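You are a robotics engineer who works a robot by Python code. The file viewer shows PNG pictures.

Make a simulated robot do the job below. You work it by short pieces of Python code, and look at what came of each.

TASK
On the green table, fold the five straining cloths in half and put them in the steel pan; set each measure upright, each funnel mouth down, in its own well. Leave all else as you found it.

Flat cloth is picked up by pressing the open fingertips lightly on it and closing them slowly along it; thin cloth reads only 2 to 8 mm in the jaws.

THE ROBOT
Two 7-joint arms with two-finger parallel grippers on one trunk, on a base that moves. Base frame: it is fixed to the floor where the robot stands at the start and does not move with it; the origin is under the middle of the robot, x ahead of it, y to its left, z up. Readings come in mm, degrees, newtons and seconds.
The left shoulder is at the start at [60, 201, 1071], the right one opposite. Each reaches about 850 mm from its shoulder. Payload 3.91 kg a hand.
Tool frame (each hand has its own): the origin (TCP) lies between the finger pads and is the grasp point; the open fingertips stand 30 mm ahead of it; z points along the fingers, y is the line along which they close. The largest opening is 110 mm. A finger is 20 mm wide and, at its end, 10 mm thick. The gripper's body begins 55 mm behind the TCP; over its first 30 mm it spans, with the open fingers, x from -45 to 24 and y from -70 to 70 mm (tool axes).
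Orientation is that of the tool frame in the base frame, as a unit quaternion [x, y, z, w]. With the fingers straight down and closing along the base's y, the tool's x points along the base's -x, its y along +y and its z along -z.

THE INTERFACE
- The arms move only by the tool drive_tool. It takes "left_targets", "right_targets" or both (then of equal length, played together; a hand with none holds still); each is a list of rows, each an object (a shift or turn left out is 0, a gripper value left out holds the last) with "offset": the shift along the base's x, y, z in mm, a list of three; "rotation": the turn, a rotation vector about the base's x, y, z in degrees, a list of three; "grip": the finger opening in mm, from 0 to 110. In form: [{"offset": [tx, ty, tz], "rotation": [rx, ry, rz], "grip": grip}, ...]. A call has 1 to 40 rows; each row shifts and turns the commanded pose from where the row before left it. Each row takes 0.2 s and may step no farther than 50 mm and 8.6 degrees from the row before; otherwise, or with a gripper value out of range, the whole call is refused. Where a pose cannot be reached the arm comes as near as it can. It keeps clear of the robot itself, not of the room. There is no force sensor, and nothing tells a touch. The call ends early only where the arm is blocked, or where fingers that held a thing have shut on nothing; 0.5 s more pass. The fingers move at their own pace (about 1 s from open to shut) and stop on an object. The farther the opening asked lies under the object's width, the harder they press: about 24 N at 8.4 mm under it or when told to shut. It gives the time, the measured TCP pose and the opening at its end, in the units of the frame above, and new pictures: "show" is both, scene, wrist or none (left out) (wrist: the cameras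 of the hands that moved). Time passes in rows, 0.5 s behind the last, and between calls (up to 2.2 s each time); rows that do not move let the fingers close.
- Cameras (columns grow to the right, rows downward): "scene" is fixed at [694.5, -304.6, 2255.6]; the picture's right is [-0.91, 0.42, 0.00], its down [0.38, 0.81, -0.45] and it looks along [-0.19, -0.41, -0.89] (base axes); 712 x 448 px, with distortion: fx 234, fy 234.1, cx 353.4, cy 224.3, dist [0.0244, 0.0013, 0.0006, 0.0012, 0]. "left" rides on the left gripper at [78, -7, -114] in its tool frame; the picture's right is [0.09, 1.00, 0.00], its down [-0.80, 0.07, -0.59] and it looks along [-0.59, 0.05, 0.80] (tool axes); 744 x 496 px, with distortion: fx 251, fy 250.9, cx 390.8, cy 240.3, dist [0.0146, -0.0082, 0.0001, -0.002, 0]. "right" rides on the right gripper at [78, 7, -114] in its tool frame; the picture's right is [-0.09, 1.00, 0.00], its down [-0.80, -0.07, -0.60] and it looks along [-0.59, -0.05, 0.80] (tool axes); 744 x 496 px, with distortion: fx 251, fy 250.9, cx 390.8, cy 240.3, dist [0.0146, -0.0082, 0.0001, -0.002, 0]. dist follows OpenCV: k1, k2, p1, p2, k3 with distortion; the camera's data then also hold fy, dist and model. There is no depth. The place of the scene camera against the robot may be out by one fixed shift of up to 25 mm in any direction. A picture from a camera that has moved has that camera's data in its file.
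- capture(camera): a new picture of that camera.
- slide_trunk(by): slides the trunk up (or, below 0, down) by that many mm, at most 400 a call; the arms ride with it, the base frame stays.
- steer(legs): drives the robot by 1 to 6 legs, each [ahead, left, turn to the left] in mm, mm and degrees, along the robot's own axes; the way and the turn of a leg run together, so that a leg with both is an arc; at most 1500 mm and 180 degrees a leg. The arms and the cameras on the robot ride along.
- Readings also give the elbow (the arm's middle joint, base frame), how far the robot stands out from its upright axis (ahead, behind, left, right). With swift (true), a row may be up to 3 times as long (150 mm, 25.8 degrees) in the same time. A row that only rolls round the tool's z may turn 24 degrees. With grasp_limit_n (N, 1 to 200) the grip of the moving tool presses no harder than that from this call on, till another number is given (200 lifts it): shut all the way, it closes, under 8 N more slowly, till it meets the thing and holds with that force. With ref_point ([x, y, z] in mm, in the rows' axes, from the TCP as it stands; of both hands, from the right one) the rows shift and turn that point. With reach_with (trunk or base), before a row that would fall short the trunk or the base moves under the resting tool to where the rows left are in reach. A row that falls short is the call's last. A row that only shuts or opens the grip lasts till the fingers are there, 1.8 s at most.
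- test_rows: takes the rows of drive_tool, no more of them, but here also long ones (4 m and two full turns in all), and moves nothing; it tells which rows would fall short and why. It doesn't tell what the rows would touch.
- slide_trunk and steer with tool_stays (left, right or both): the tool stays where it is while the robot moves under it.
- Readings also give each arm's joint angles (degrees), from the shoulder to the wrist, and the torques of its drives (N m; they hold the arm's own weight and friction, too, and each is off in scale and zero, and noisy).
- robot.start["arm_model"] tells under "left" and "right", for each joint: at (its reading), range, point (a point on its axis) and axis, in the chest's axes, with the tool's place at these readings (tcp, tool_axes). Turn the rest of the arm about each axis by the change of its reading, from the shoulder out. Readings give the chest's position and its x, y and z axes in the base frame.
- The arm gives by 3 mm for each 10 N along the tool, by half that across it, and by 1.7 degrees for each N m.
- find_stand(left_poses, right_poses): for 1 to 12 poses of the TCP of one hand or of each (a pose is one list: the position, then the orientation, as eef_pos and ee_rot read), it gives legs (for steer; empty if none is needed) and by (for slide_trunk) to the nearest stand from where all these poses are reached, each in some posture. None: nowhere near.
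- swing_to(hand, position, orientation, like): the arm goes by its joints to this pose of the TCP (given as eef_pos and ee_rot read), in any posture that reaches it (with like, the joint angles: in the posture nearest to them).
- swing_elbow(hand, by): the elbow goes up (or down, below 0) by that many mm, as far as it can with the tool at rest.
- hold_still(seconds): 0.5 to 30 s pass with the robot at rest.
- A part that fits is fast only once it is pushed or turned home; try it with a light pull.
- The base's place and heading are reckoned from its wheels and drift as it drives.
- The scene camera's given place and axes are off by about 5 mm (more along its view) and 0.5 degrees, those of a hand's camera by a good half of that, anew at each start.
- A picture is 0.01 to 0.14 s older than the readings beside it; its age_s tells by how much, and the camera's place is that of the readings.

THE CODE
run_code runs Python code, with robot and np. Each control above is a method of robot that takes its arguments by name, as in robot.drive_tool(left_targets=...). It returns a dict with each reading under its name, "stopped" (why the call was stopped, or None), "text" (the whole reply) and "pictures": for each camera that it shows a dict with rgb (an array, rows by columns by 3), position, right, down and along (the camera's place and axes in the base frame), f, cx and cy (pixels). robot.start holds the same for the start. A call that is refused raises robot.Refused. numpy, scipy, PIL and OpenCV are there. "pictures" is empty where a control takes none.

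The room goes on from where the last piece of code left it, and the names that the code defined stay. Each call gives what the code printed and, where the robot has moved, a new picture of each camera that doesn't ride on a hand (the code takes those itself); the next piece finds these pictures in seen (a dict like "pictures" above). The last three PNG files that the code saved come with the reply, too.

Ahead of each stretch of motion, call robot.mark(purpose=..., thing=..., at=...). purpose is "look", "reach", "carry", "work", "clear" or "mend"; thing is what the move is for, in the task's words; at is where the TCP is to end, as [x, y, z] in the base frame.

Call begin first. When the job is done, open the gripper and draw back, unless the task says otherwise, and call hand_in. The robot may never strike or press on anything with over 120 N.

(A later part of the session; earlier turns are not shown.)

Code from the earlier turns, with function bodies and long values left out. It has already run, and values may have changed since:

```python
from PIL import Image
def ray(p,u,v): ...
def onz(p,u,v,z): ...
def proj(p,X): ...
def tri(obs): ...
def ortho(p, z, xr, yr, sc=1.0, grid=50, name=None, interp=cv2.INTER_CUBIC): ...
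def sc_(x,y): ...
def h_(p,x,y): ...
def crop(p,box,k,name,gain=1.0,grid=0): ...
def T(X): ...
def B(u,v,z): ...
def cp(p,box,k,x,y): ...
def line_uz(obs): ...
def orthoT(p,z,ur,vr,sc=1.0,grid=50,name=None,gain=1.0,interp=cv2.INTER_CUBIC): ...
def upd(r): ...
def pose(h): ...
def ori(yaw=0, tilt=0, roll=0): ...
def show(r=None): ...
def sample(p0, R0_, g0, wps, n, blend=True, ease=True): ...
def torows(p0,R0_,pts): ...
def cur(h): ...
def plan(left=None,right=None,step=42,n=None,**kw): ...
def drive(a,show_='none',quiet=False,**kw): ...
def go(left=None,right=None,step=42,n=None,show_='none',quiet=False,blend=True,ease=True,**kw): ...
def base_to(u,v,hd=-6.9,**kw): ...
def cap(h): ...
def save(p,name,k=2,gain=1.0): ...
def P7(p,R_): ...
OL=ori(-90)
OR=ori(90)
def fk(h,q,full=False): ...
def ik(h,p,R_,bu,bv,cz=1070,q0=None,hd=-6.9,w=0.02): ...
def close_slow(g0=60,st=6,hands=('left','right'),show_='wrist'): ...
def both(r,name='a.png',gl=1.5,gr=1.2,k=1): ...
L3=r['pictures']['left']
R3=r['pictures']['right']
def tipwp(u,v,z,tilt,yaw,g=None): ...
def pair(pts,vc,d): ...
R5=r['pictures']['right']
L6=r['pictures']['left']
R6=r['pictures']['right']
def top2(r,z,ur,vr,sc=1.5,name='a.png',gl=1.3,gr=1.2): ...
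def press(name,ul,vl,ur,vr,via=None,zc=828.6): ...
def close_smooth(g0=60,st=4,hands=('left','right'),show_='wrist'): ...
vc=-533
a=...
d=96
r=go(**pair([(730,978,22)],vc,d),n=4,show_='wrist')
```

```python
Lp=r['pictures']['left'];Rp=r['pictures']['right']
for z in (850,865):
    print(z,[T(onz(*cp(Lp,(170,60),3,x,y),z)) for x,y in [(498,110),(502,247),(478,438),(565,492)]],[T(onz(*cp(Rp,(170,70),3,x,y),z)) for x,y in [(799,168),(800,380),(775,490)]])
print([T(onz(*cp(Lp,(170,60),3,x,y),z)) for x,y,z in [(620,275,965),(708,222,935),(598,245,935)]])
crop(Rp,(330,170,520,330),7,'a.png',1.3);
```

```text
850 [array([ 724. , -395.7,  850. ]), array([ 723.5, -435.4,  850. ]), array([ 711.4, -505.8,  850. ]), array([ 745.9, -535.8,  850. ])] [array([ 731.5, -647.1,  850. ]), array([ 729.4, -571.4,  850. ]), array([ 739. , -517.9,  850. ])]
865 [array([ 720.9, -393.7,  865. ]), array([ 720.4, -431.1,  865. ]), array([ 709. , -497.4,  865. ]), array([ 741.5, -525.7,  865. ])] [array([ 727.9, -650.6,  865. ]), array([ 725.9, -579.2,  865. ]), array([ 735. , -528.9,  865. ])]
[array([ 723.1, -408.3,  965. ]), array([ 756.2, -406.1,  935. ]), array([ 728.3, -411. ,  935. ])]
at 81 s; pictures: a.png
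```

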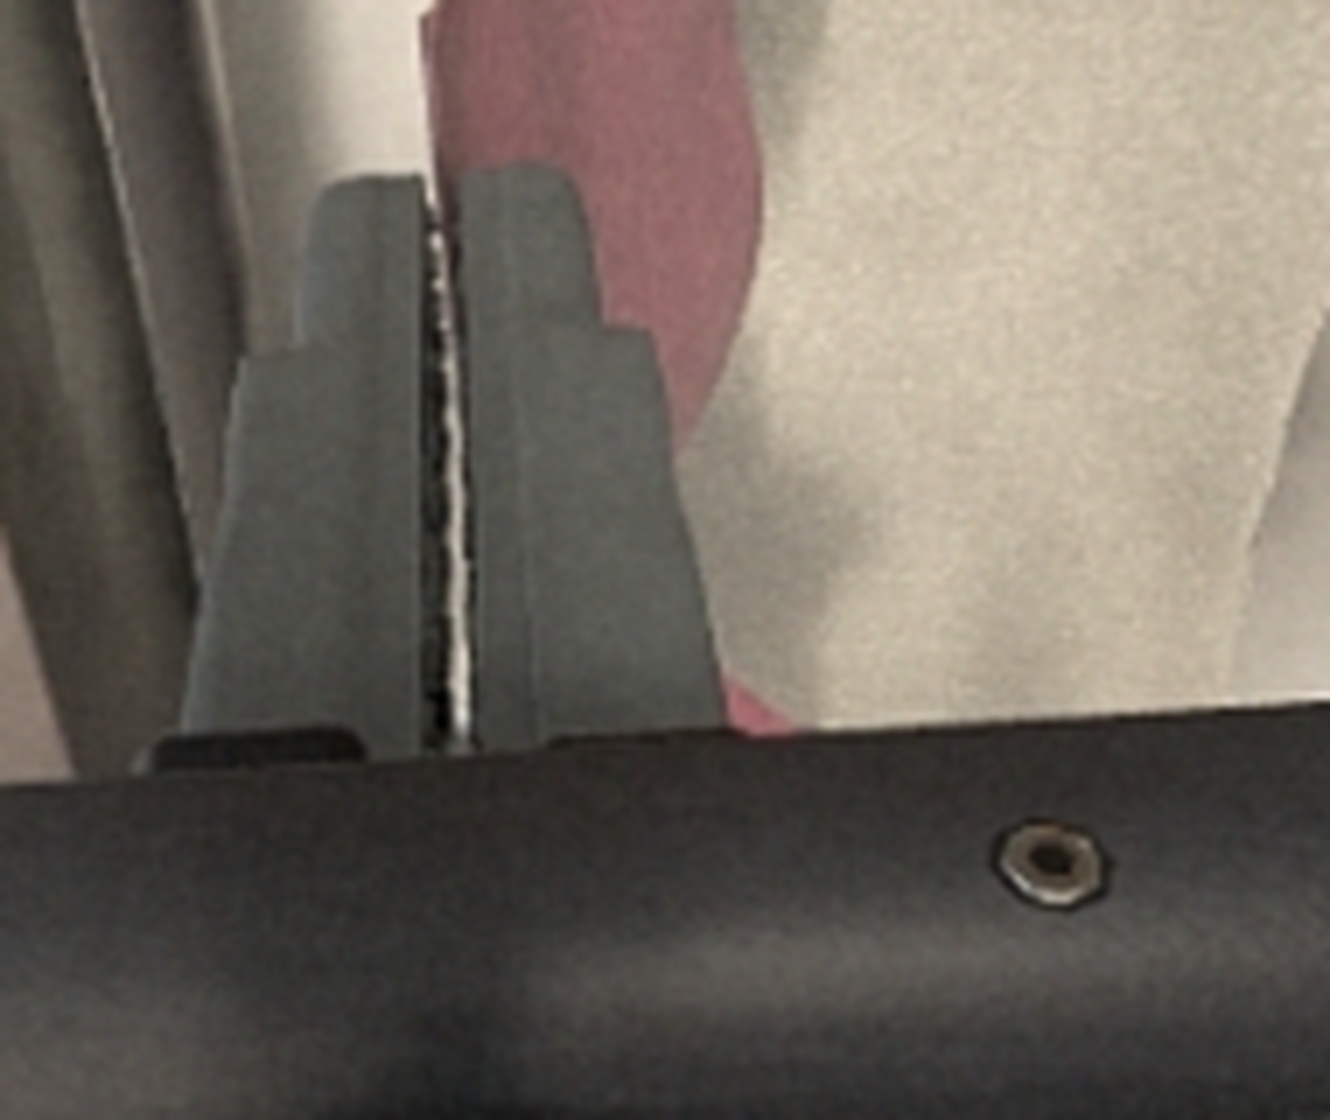

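```python
print('white fold left',T(tri([h_(L6,846,232),cp(Lp,(170,60),3,168,95)])[0]),'edge left',T(tri([h_(L6,1078,251),cp(Lp,(170,60),3,560,120)])[0]))
print('white fold right',T(tri([h_(R6,717,256),cp(Rp,(170,70),3,1136,120)])[0]),'edge right',T(tri([h_(R6,481,247),cp(Rp,(170,70),3,763,98)])[0]))
a1=crop(L3,(330,120,480,210),8,'a.png',1.6); a2=crop(R3,(320,140,470,220),8,'a.png',1.3)
Image.fromarray(np.vstack([a1,a2])).save('a.png')
a1=crop(L6,(400,100,560,150),8,'b.png',1.4); a2=crop(R6,(220,105,380,155),8,'b.png',1.3); a3=crop(R5,(340,110,500,190),8,'b.png',1.5)
Image.fromarray(np.vstack([a1,a2,a3])).save('b.png')
```

```text
white fold left [ 633.2 -401.7  807.6] edge left [ 755.7 -403.9  805.8]
white fold right [ 634.2 -651.9  810.2] edge right [ 756.2 -660.4  805.4]
at 81 s; pictures: a.png, b.png
```

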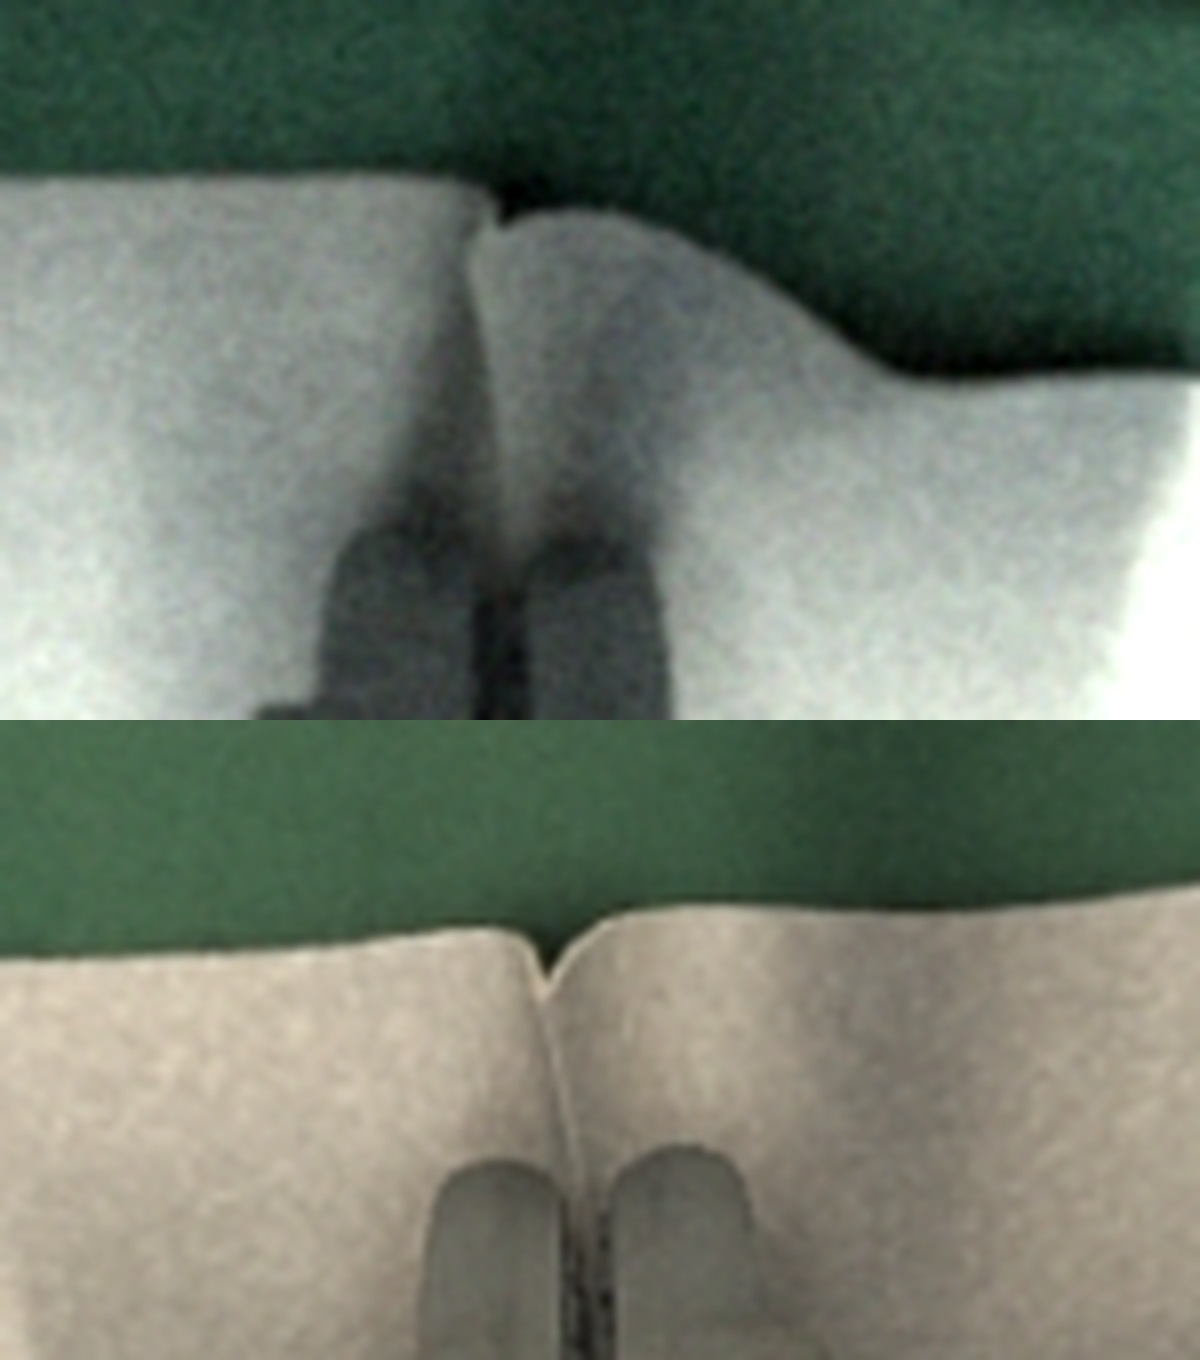

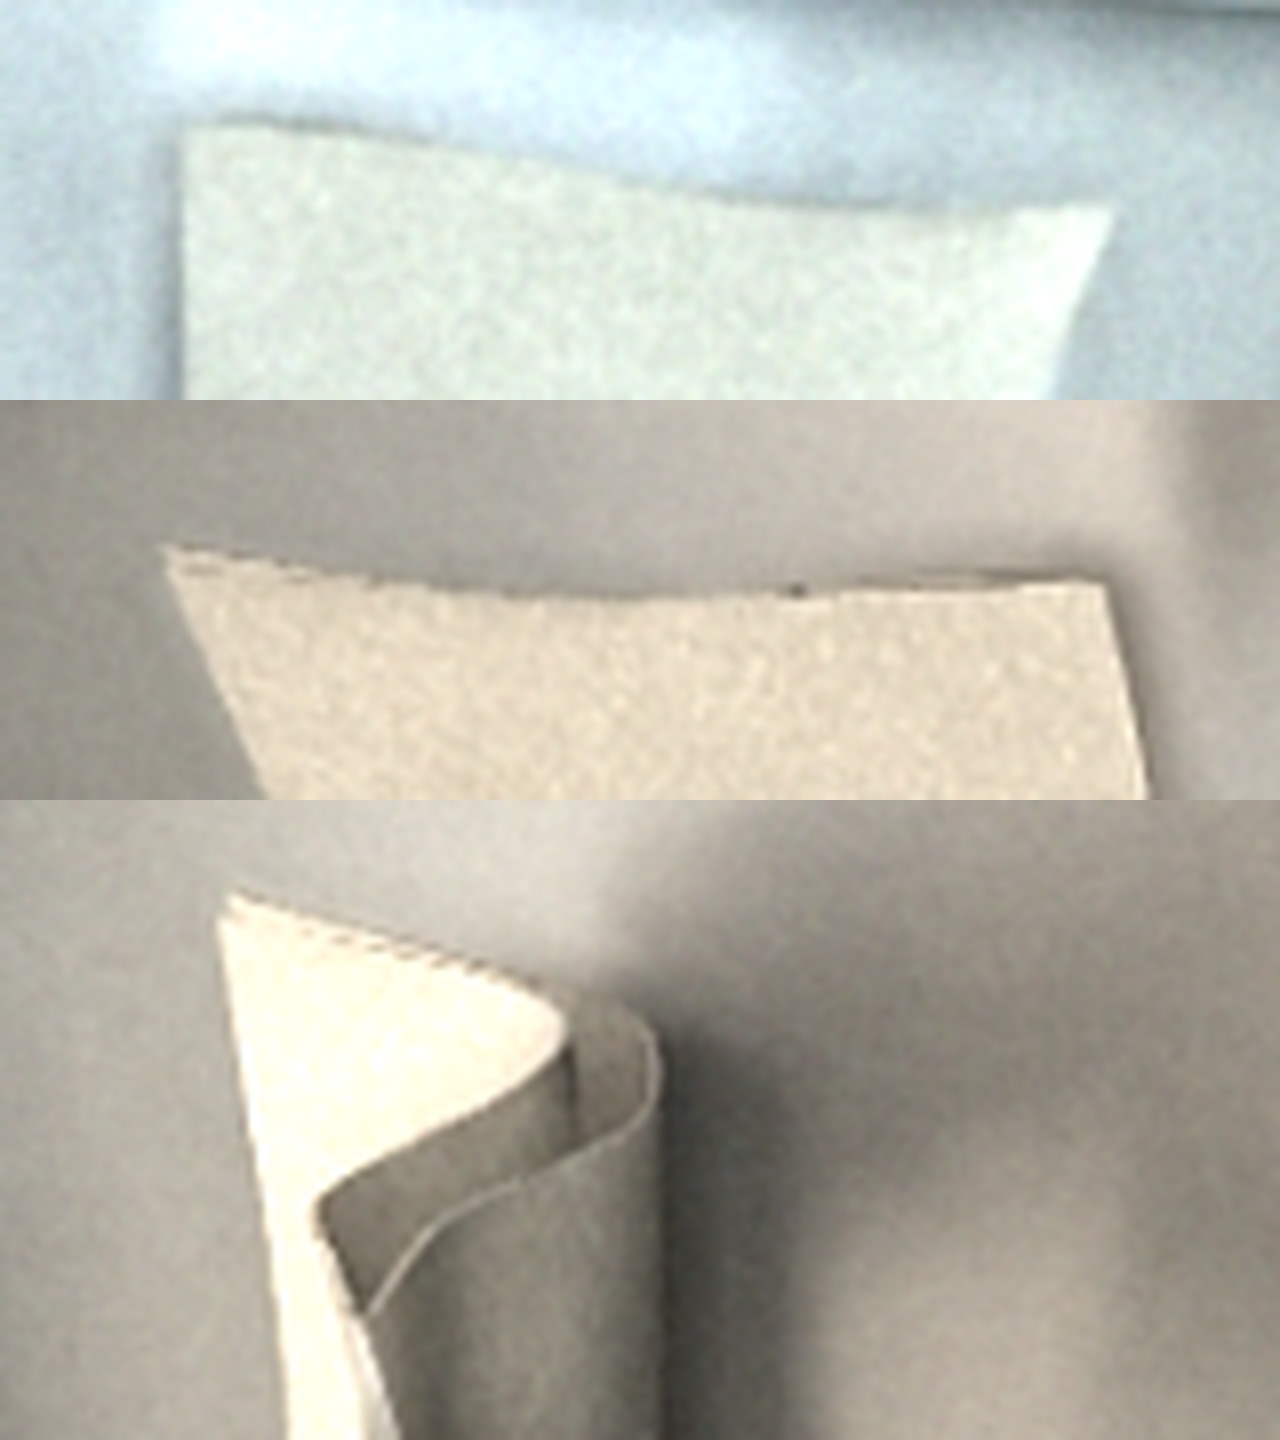

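```python
def pair2(pts,d):
    return dict(left=[tipwp(u,v+d,z,t,-90) for u,v,z,t in pts],right=[tipwp(u,v-d,z,t,90) for u,v,z,t in pts])
a=plan(**pair2([(778,-528,962,25),(785,-527,940,25),(745,-529,915,25),(712,-543,892,25),(695,-553,878,25)],d),step=13)
print(robot.test_rows(**a)['text'])
r=drive(a,'wrist')
crop(r['pictures']['left'],(170,60,620,280),3,'a.png',1.3);crop(r['pictures']['right'],(170,70,620,290),3,'b.png',1.3);
crop(cap('scene'),(300,230,420,350),8,'c.png',1.0);
```

```text
every row is in reach
t 87.3 stopped None base [-16.6, -454.3, -7.3] chest z 1070.3
  left [ 682.3 -457.8  905.2] grip 1.9 z [ 0.424  0.002 -0.905] x [0.001 1.    0.002] q [-19.1, 62.2, 4.7, 69.4, -50.1, 41.2, -37.0] tq [-4.99, -18.96, 1.42, -5.66, -0.31, 0.17, 0.0] elb [ 380.9 -292.4 1252. ]
  right [ 681.7 -649.   905. ] grip 1.9 z [ 0.422  0.002 -0.907] x [ 0.002 -1.    -0.002] q [-5.4, 49.9, -5.5, 80.3, -32.5, 28.4, -66.3] tq [-4.71, -18.42, 0.6, -5.76, -0.26, -0.17, 0.03] elb [ 352.8 -709.8 1283. ]
at 88 s; pictures: scene, a.png, b.png, c.png
```

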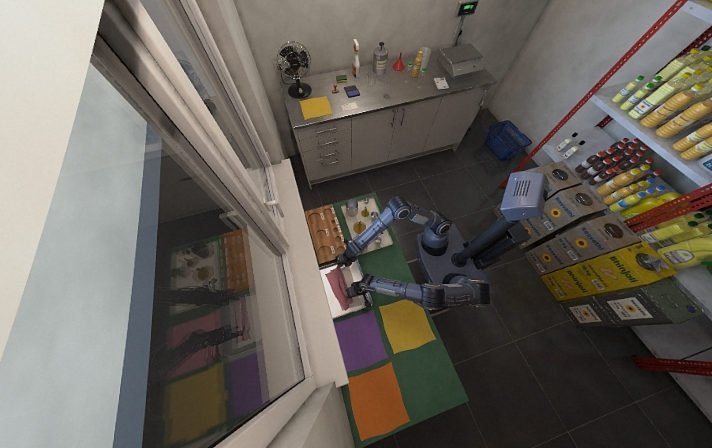

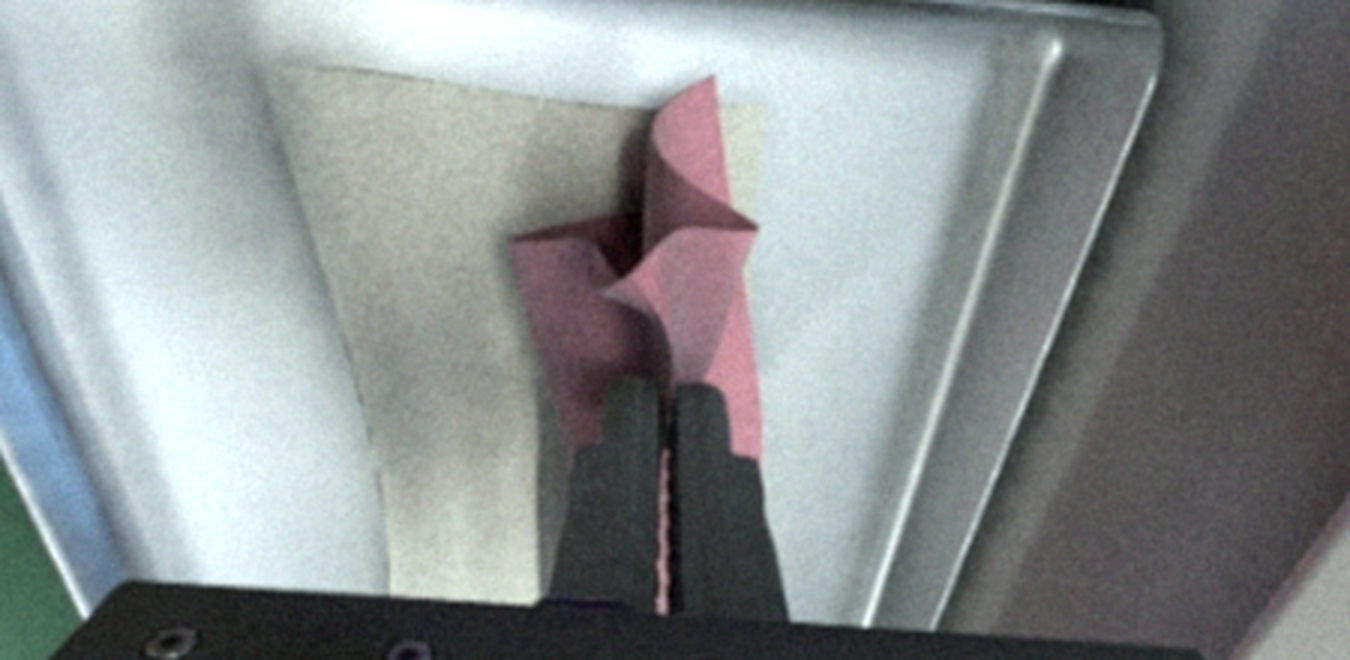

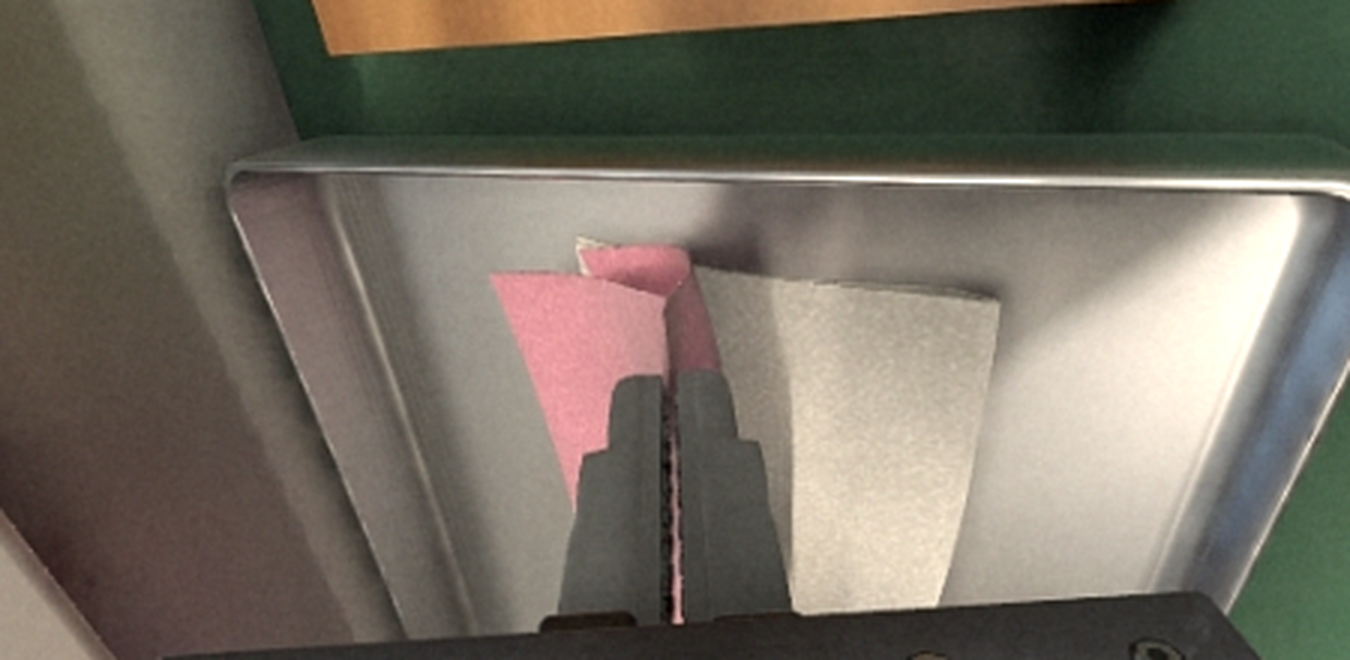

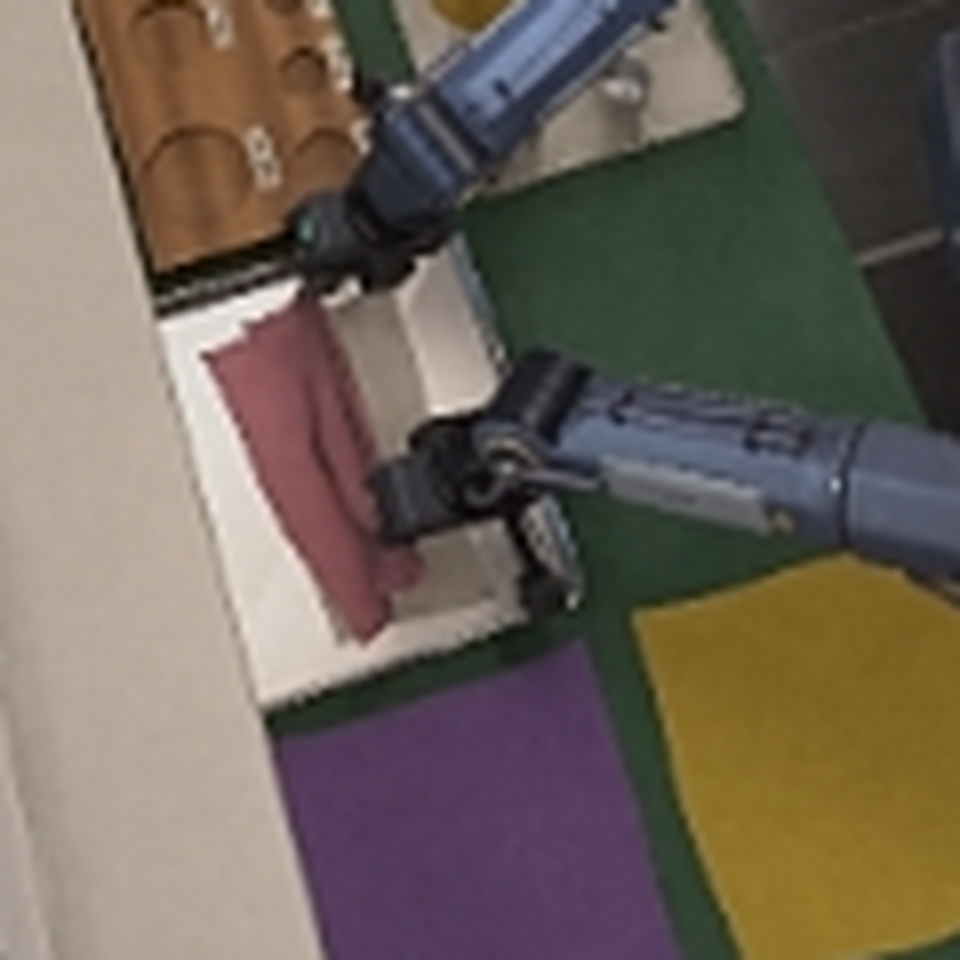

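```python
a=plan(**pair2([(658,-554,852,25),(624,-553,824,25)],d),step=13)
print(robot.test_rows(**a)['text'])
r=drive(a,'wrist')
crop(r['pictures']['left'],(250,60,620,280),4,'a.png',1.3);crop(r['pictures']['right'],(170,70,540,290),4,'b.png',1.3);
crop(cap('scene'),(300,230,420,350),8,'c.png',1.0);
```

```text
every row is in reach
t 89.6 stopped None base [-16.6, -454.3, -7.3] chest z 1071.1
  left [ 610.6 -458.   851.9] grip 1.9 z [ 0.424  0.002 -0.905] x [0.001 1.    0.002] q [-25.5, 60.8, -3.9, 87.3, -59.7, 28.0, -17.3] tq [-4.46, -16.64, 0.55, -4.44, -0.21, 0.19, 0.03] elb [ 364.8 -317.5 1270. ]
  right [ 610.7 -648.5  850.8] grip 1.9 z [ 0.422  0.002 -0.907] x [ 0.002 -1.    -0.002] q [-12.1, 49.7, -17.1, 97.9, -37.1, 10.8, -56.1] tq [-4.64, -15.57, -0.27, -4.48, -0.07, -0.07, 0.02] elb [ 347.5 -682.2 1295. ]
at 90 s; pictures: scene, a.png, b.png, c.png
```

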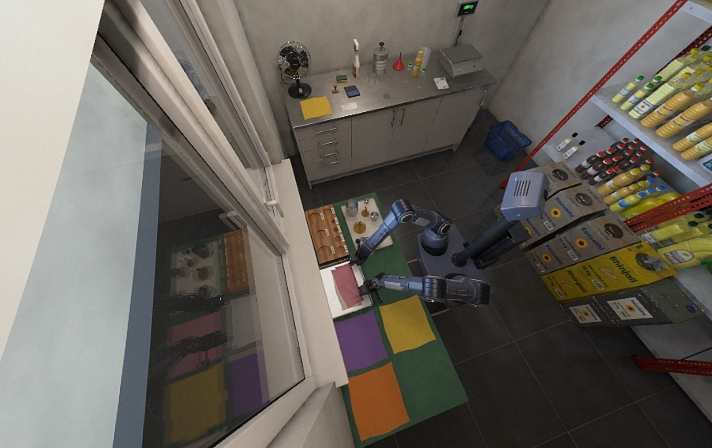

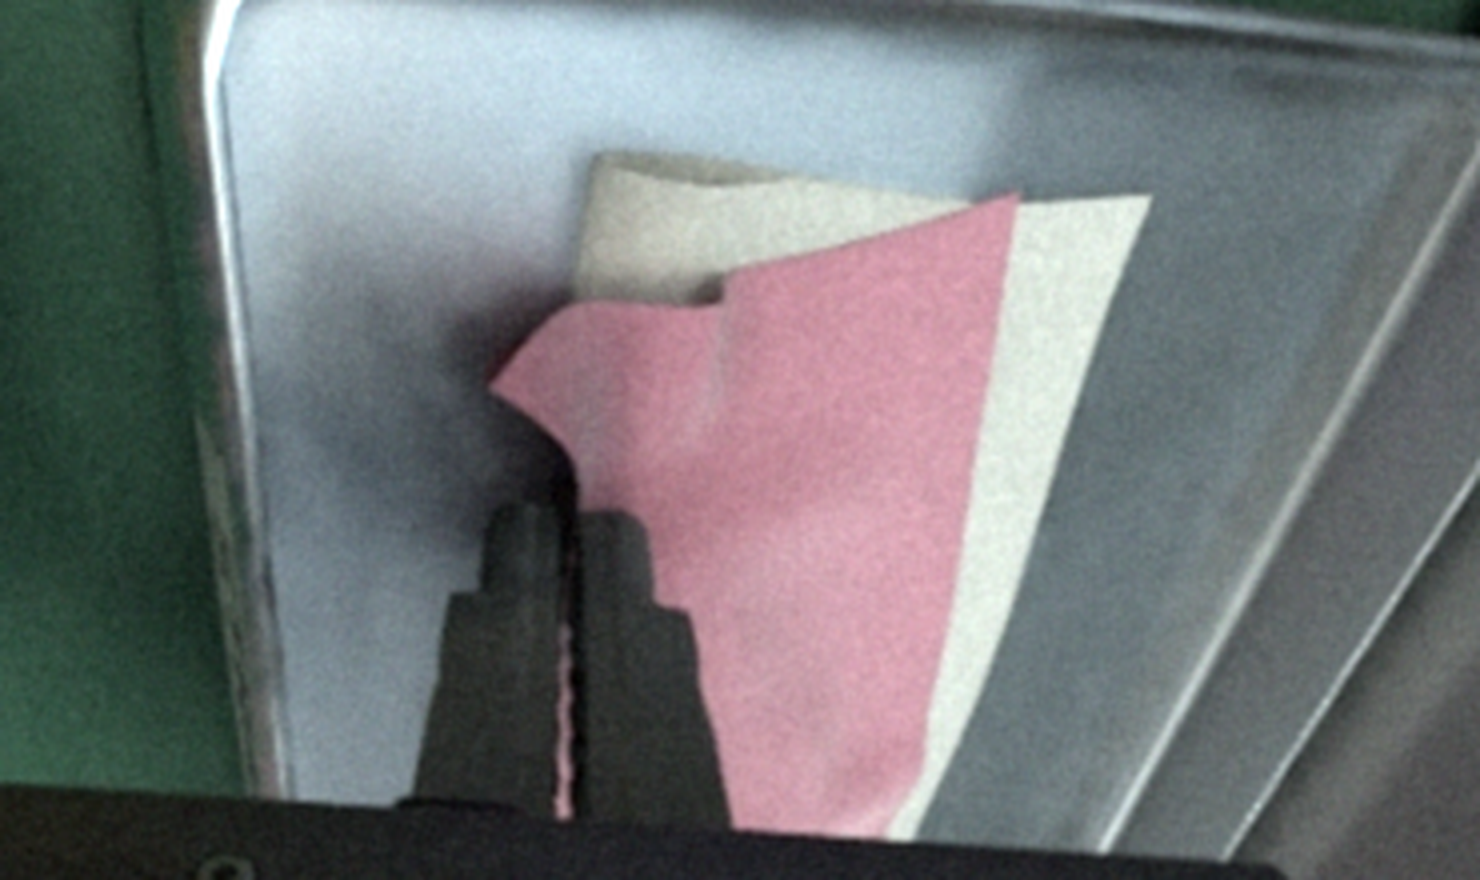

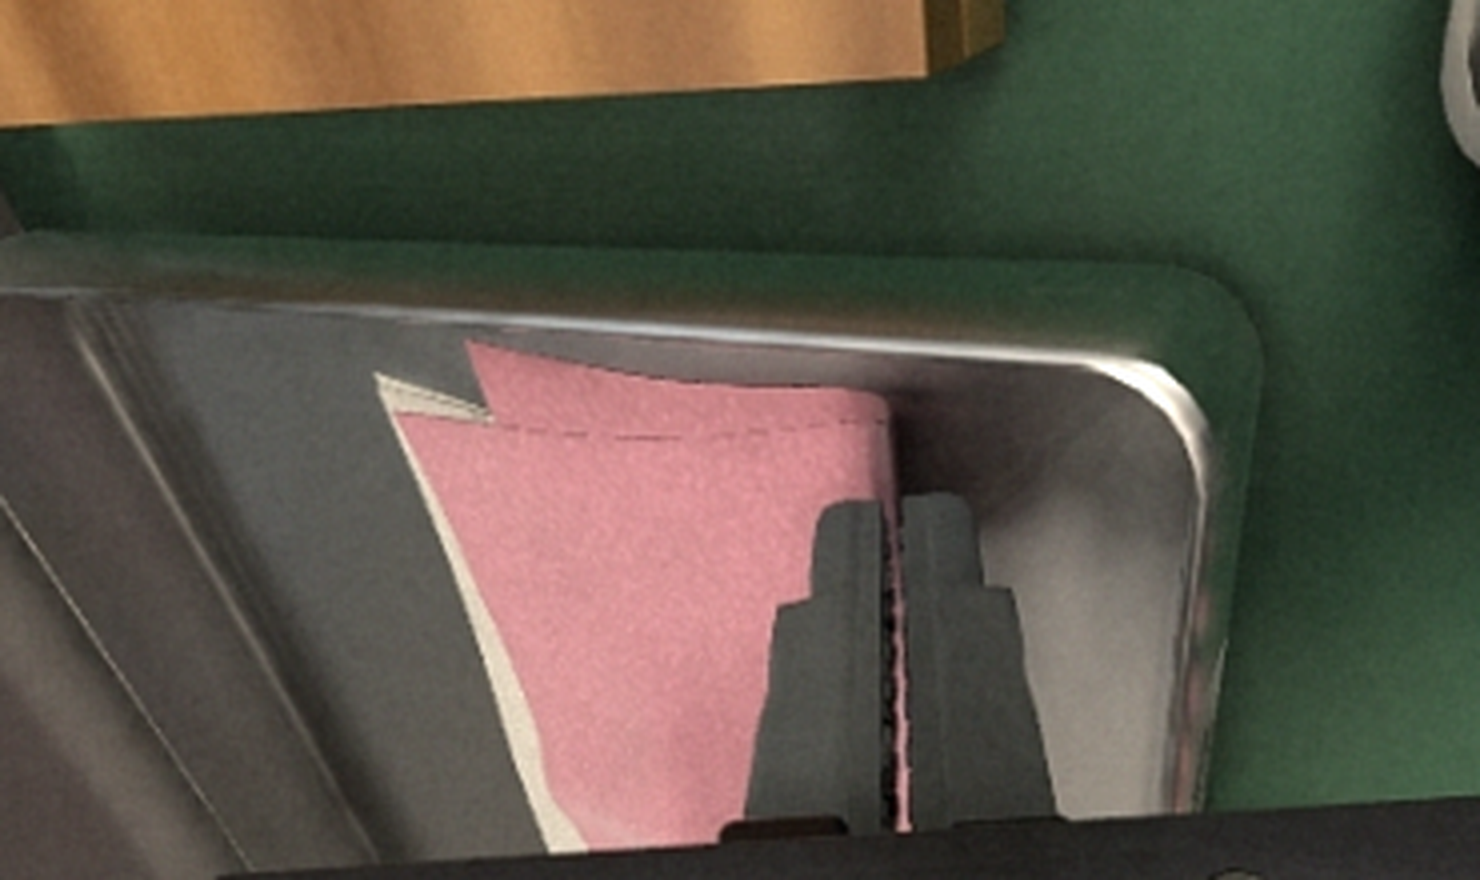

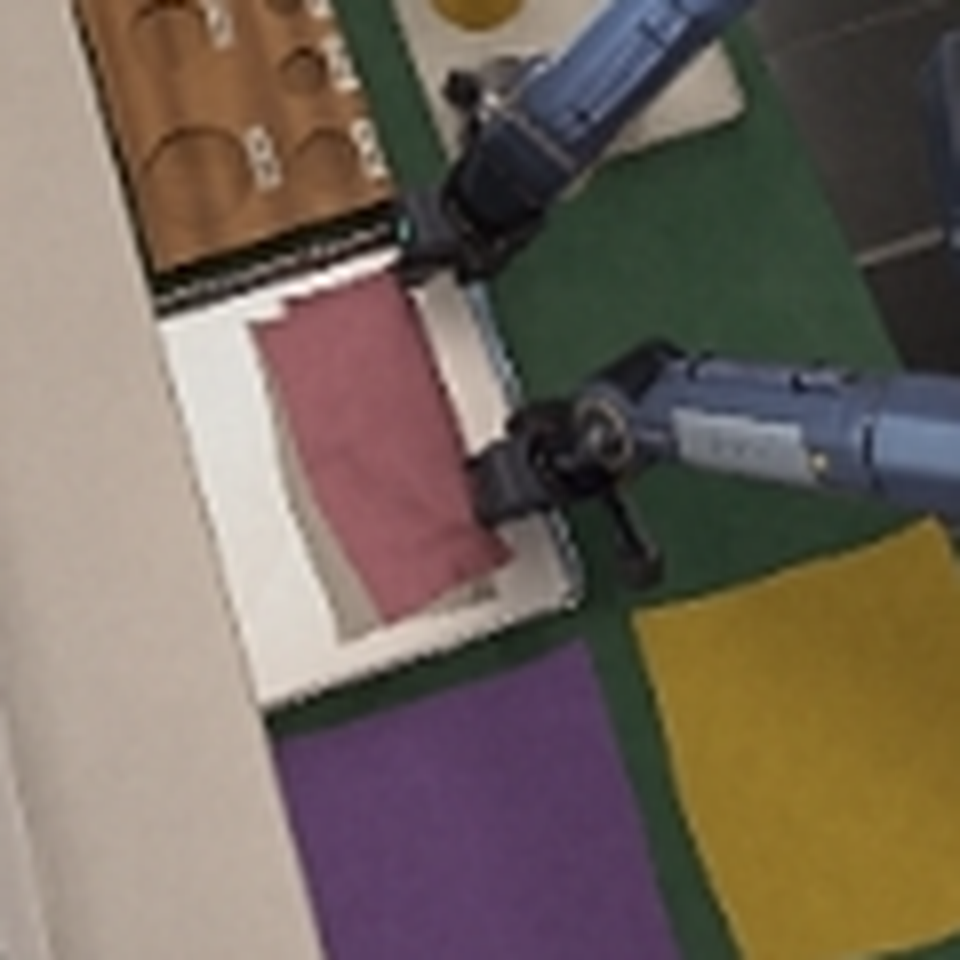

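```python
Lp=r['pictures']['left'];Rp=r['pictures']['right']
print('top-left',T(onz(*cp(Lp,(250,60),4,1020,192),808)),'fold-left',T(onz(*cp(Lp,(250,60),4,490,388),822)))
print('top-right',T(onz(*cp(Rp,(170,70),4,396,413),808)),'bottom-right',T(onz(*cp(Rp,(170,70),4,467,339),806)),'fold-right',T(onz(*cp(Rp,(170,70),4,888,420),820)))
top2(r,808,(560,870),(-720,-340),2.0,'a.png')
```

```text
top-left [ 715.6 -403.9  808. ] fold-left [ 610.6 -427.3  822. ]
top-right [ 746.7 -653.4  808. ] bottom-right [ 720.6 -670.2  806. ] fold-right [ 622.4 -668.3  820. ]
at 90 s; pictures: a.png
```

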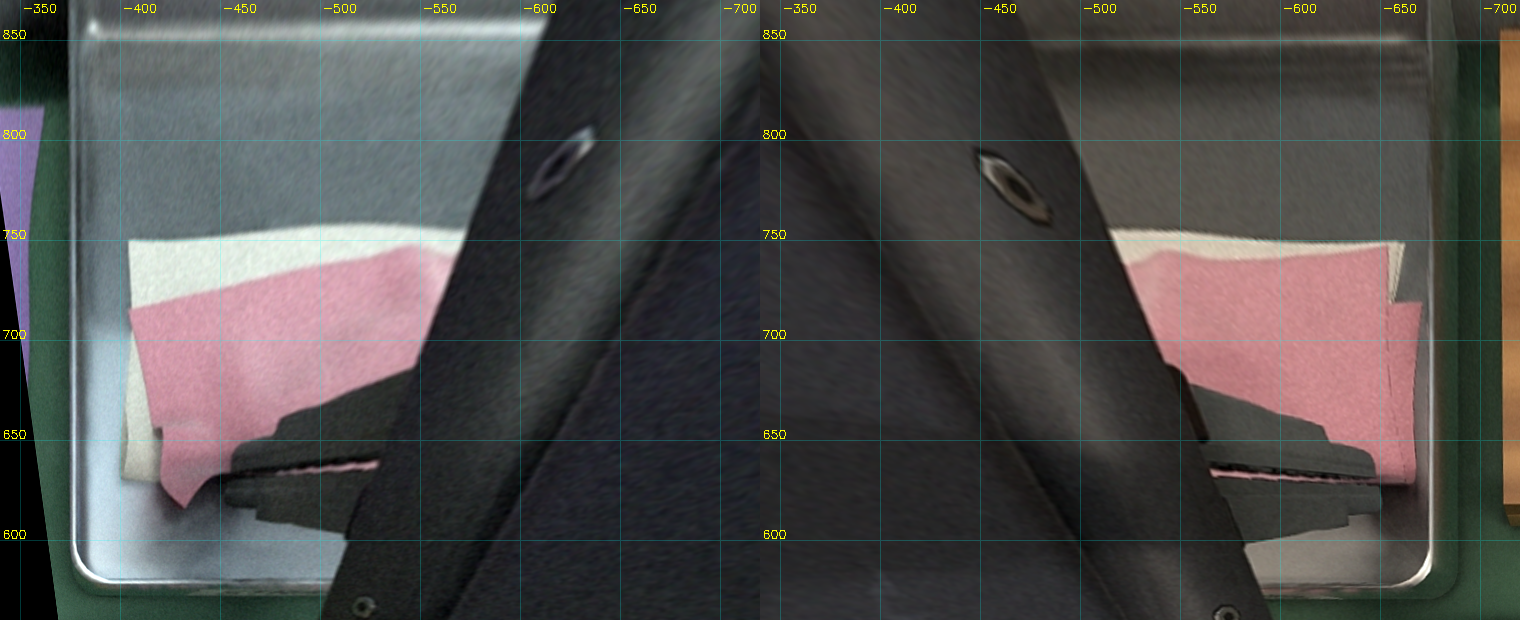

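```python
robot.mark(purpose='mend',thing='pink straining cloth: skewed fold, back to the table',at=list(B(390,-415,845)))
a=plan(**pair2([(650,-548,880,22),(660,-540,950,18),(630,-530,990,15),(545,-515,990,10),(528,-510,945,10)],d),step=26)
print(robot.test_rows(**a)['text'])
r=drive(a,'wrist')
crop(r['pictures']['left'],(170,60,620,280),3,'a.png',1.3);crop(r['pictures']['right'],(170,70,620,290),3,'b.png',1.3);
```

```text
every row is in reach
t 92.9 stopped None base [-16.6, -454.3, -7.3] chest z 1070.8
  left [ 521.9 -414.6  974.8] grip 1.9 z [ 0.179 -0.002 -0.984] x [-0.001  1.    -0.002] q [-16.7, 38.4, 12.4, 97.2, -39.7, 51.7, -38.0] tq [-4.0, -13.48, 1.73, -5.27, -0.3, 0.11, 0.05] elb [ 299.7 -220.6 1340. ]
  right [ 521.4 -605.4  974.6] grip 1.9 z [ 0.182  0.001 -0.983] x [-0.002 -1.    -0.001] q [-15.3, 29.6, -3.5, 103.4, -28.9, 44.3, -59.4] tq [-3.2, -11.96, 0.95, -5.22, -0.25, 0.16, 0.01] elb [ 255.9 -716.4 1362. ]
at 94 s; pictures: scene, a.png, b.png
```

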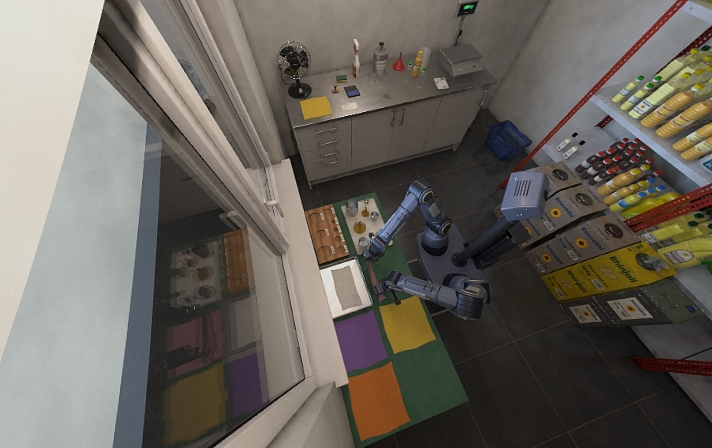

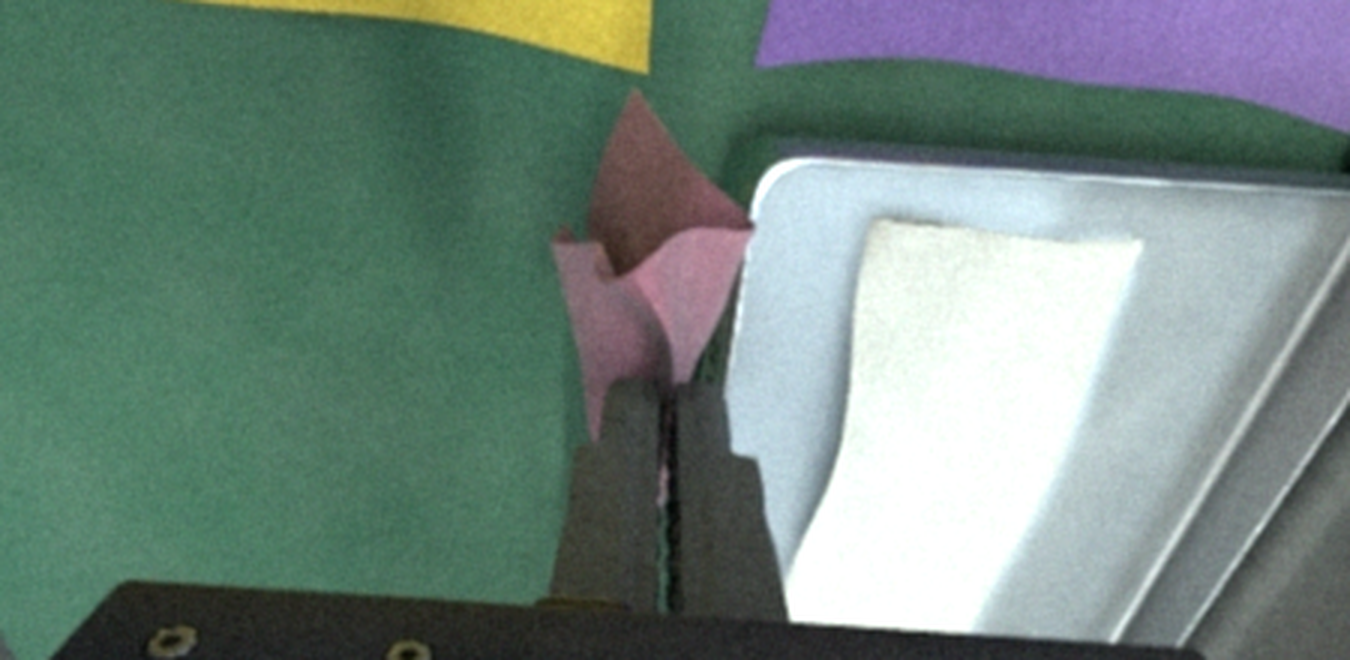

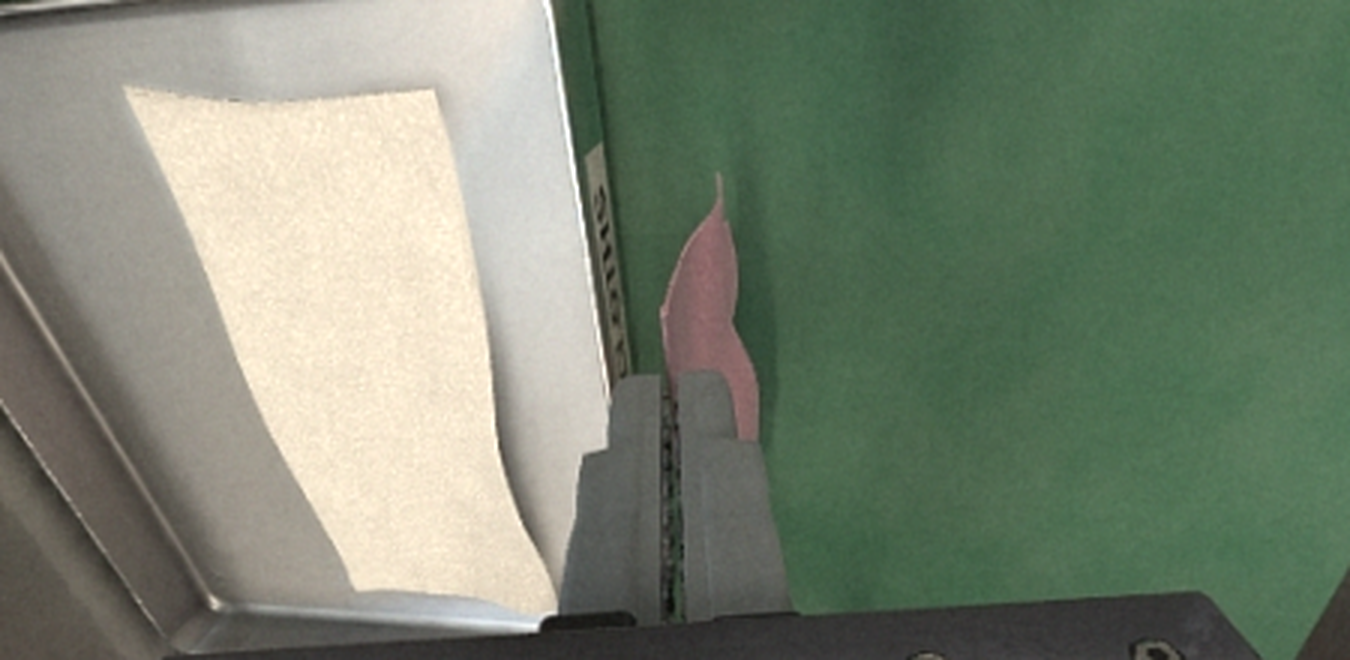

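```python
a=plan(**pair2([(520,-510,932,10),(480,-512,908,10),(440,-520,875,12),(405,-522,840,14),(378,-522,816,15)],d),step=18)
print(robot.test_rows(**a)['text'])
r=drive(a,'none')
a=plan(left=[tipwp(366,-426,835,12,-90,24),tipwp(385,-426,880,4,-90,36),tipwp(440,-426,900,0,-90,40)],right=[tipwp(366,-618,835,12,90,24),tipwp(385,-616,880,4,90,36),tipwp(440,-612,900,0,90,40)],step=26)
for k in a:
    for row in a[k]: row['grip']=max(row['grip'],18.0)
    a[k]=[{'grip':18.0}]+a[k]
r=drive(a,'wrist')
crop(r['pictures']['left'],(170,60,620,280),3,'a.png',1.3);crop(r['pictures']['right'],(170,70,620,290),3,'b.png',1.3);
top2(r,803,(280,600),(-700,-320),2.0,'c.png')
```

```text
every row is in reach
t 96.8 stopped None base [-16.6, -454.3, -7.3] chest z 1070.7
  left [ 369.4 -426.1  845.3] grip 1.9 z [ 0.258  0.005 -0.966] x [-0.004  1.     0.004] q [-46.7, 48.7, -12.9, 129.4, -80.3, 15.8, 25.9] tq [-2.74, -10.51, -0.03, -1.6, 0.1, 0.5, -0.01] elb [ 272.2 -351.8 1344. ]
  right [ 369.3 -616.8  845. ] grip 1.9 z [ 0.26   0.    -0.966] x [ 0.001 -1.    -0.   ] q [-48.6, 48.9, -46.1, 140.0, -49.6, -13.0, -26.3] tq [-2.28, -9.34, -1.63, -0.22, 0.16, 0.42, 0.04] elb [ 264.5 -554.2 1345. ]
t 99.5 stopped None base [-16.6, -454.3, -7.3] chest z 1070.6
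  left [ 438.6 -426.2  930.7] grip 39.1 z [ 0.  0. -1.] x [-0.004  1.     0.   ] q [-16.4, 39.9, 15.5, 107.5, -36.6, 50.4, -32.3] tq [-4.7, -13.14, 2.55, -3.94, -0.05, -0.11, 0.1] elb [ 307.1 -223.7 1335. ]
  right [ 438.3 -611.8  929.9] grip 39.9 z [ 0.001  0.001 -1.   ] x [ 0.    -1.    -0.001] q [-10.5, 28.6, 0.6, 115.2, -29.5, 44.0, -56.6] tq [-4.37, -11.33, 1.25, -3.42, -0.06, -0.08, 0.09] elb [ 254.6 -730.7 1360. ]
at 100 s; pictures: scene, a.png, b.png, c.png
```

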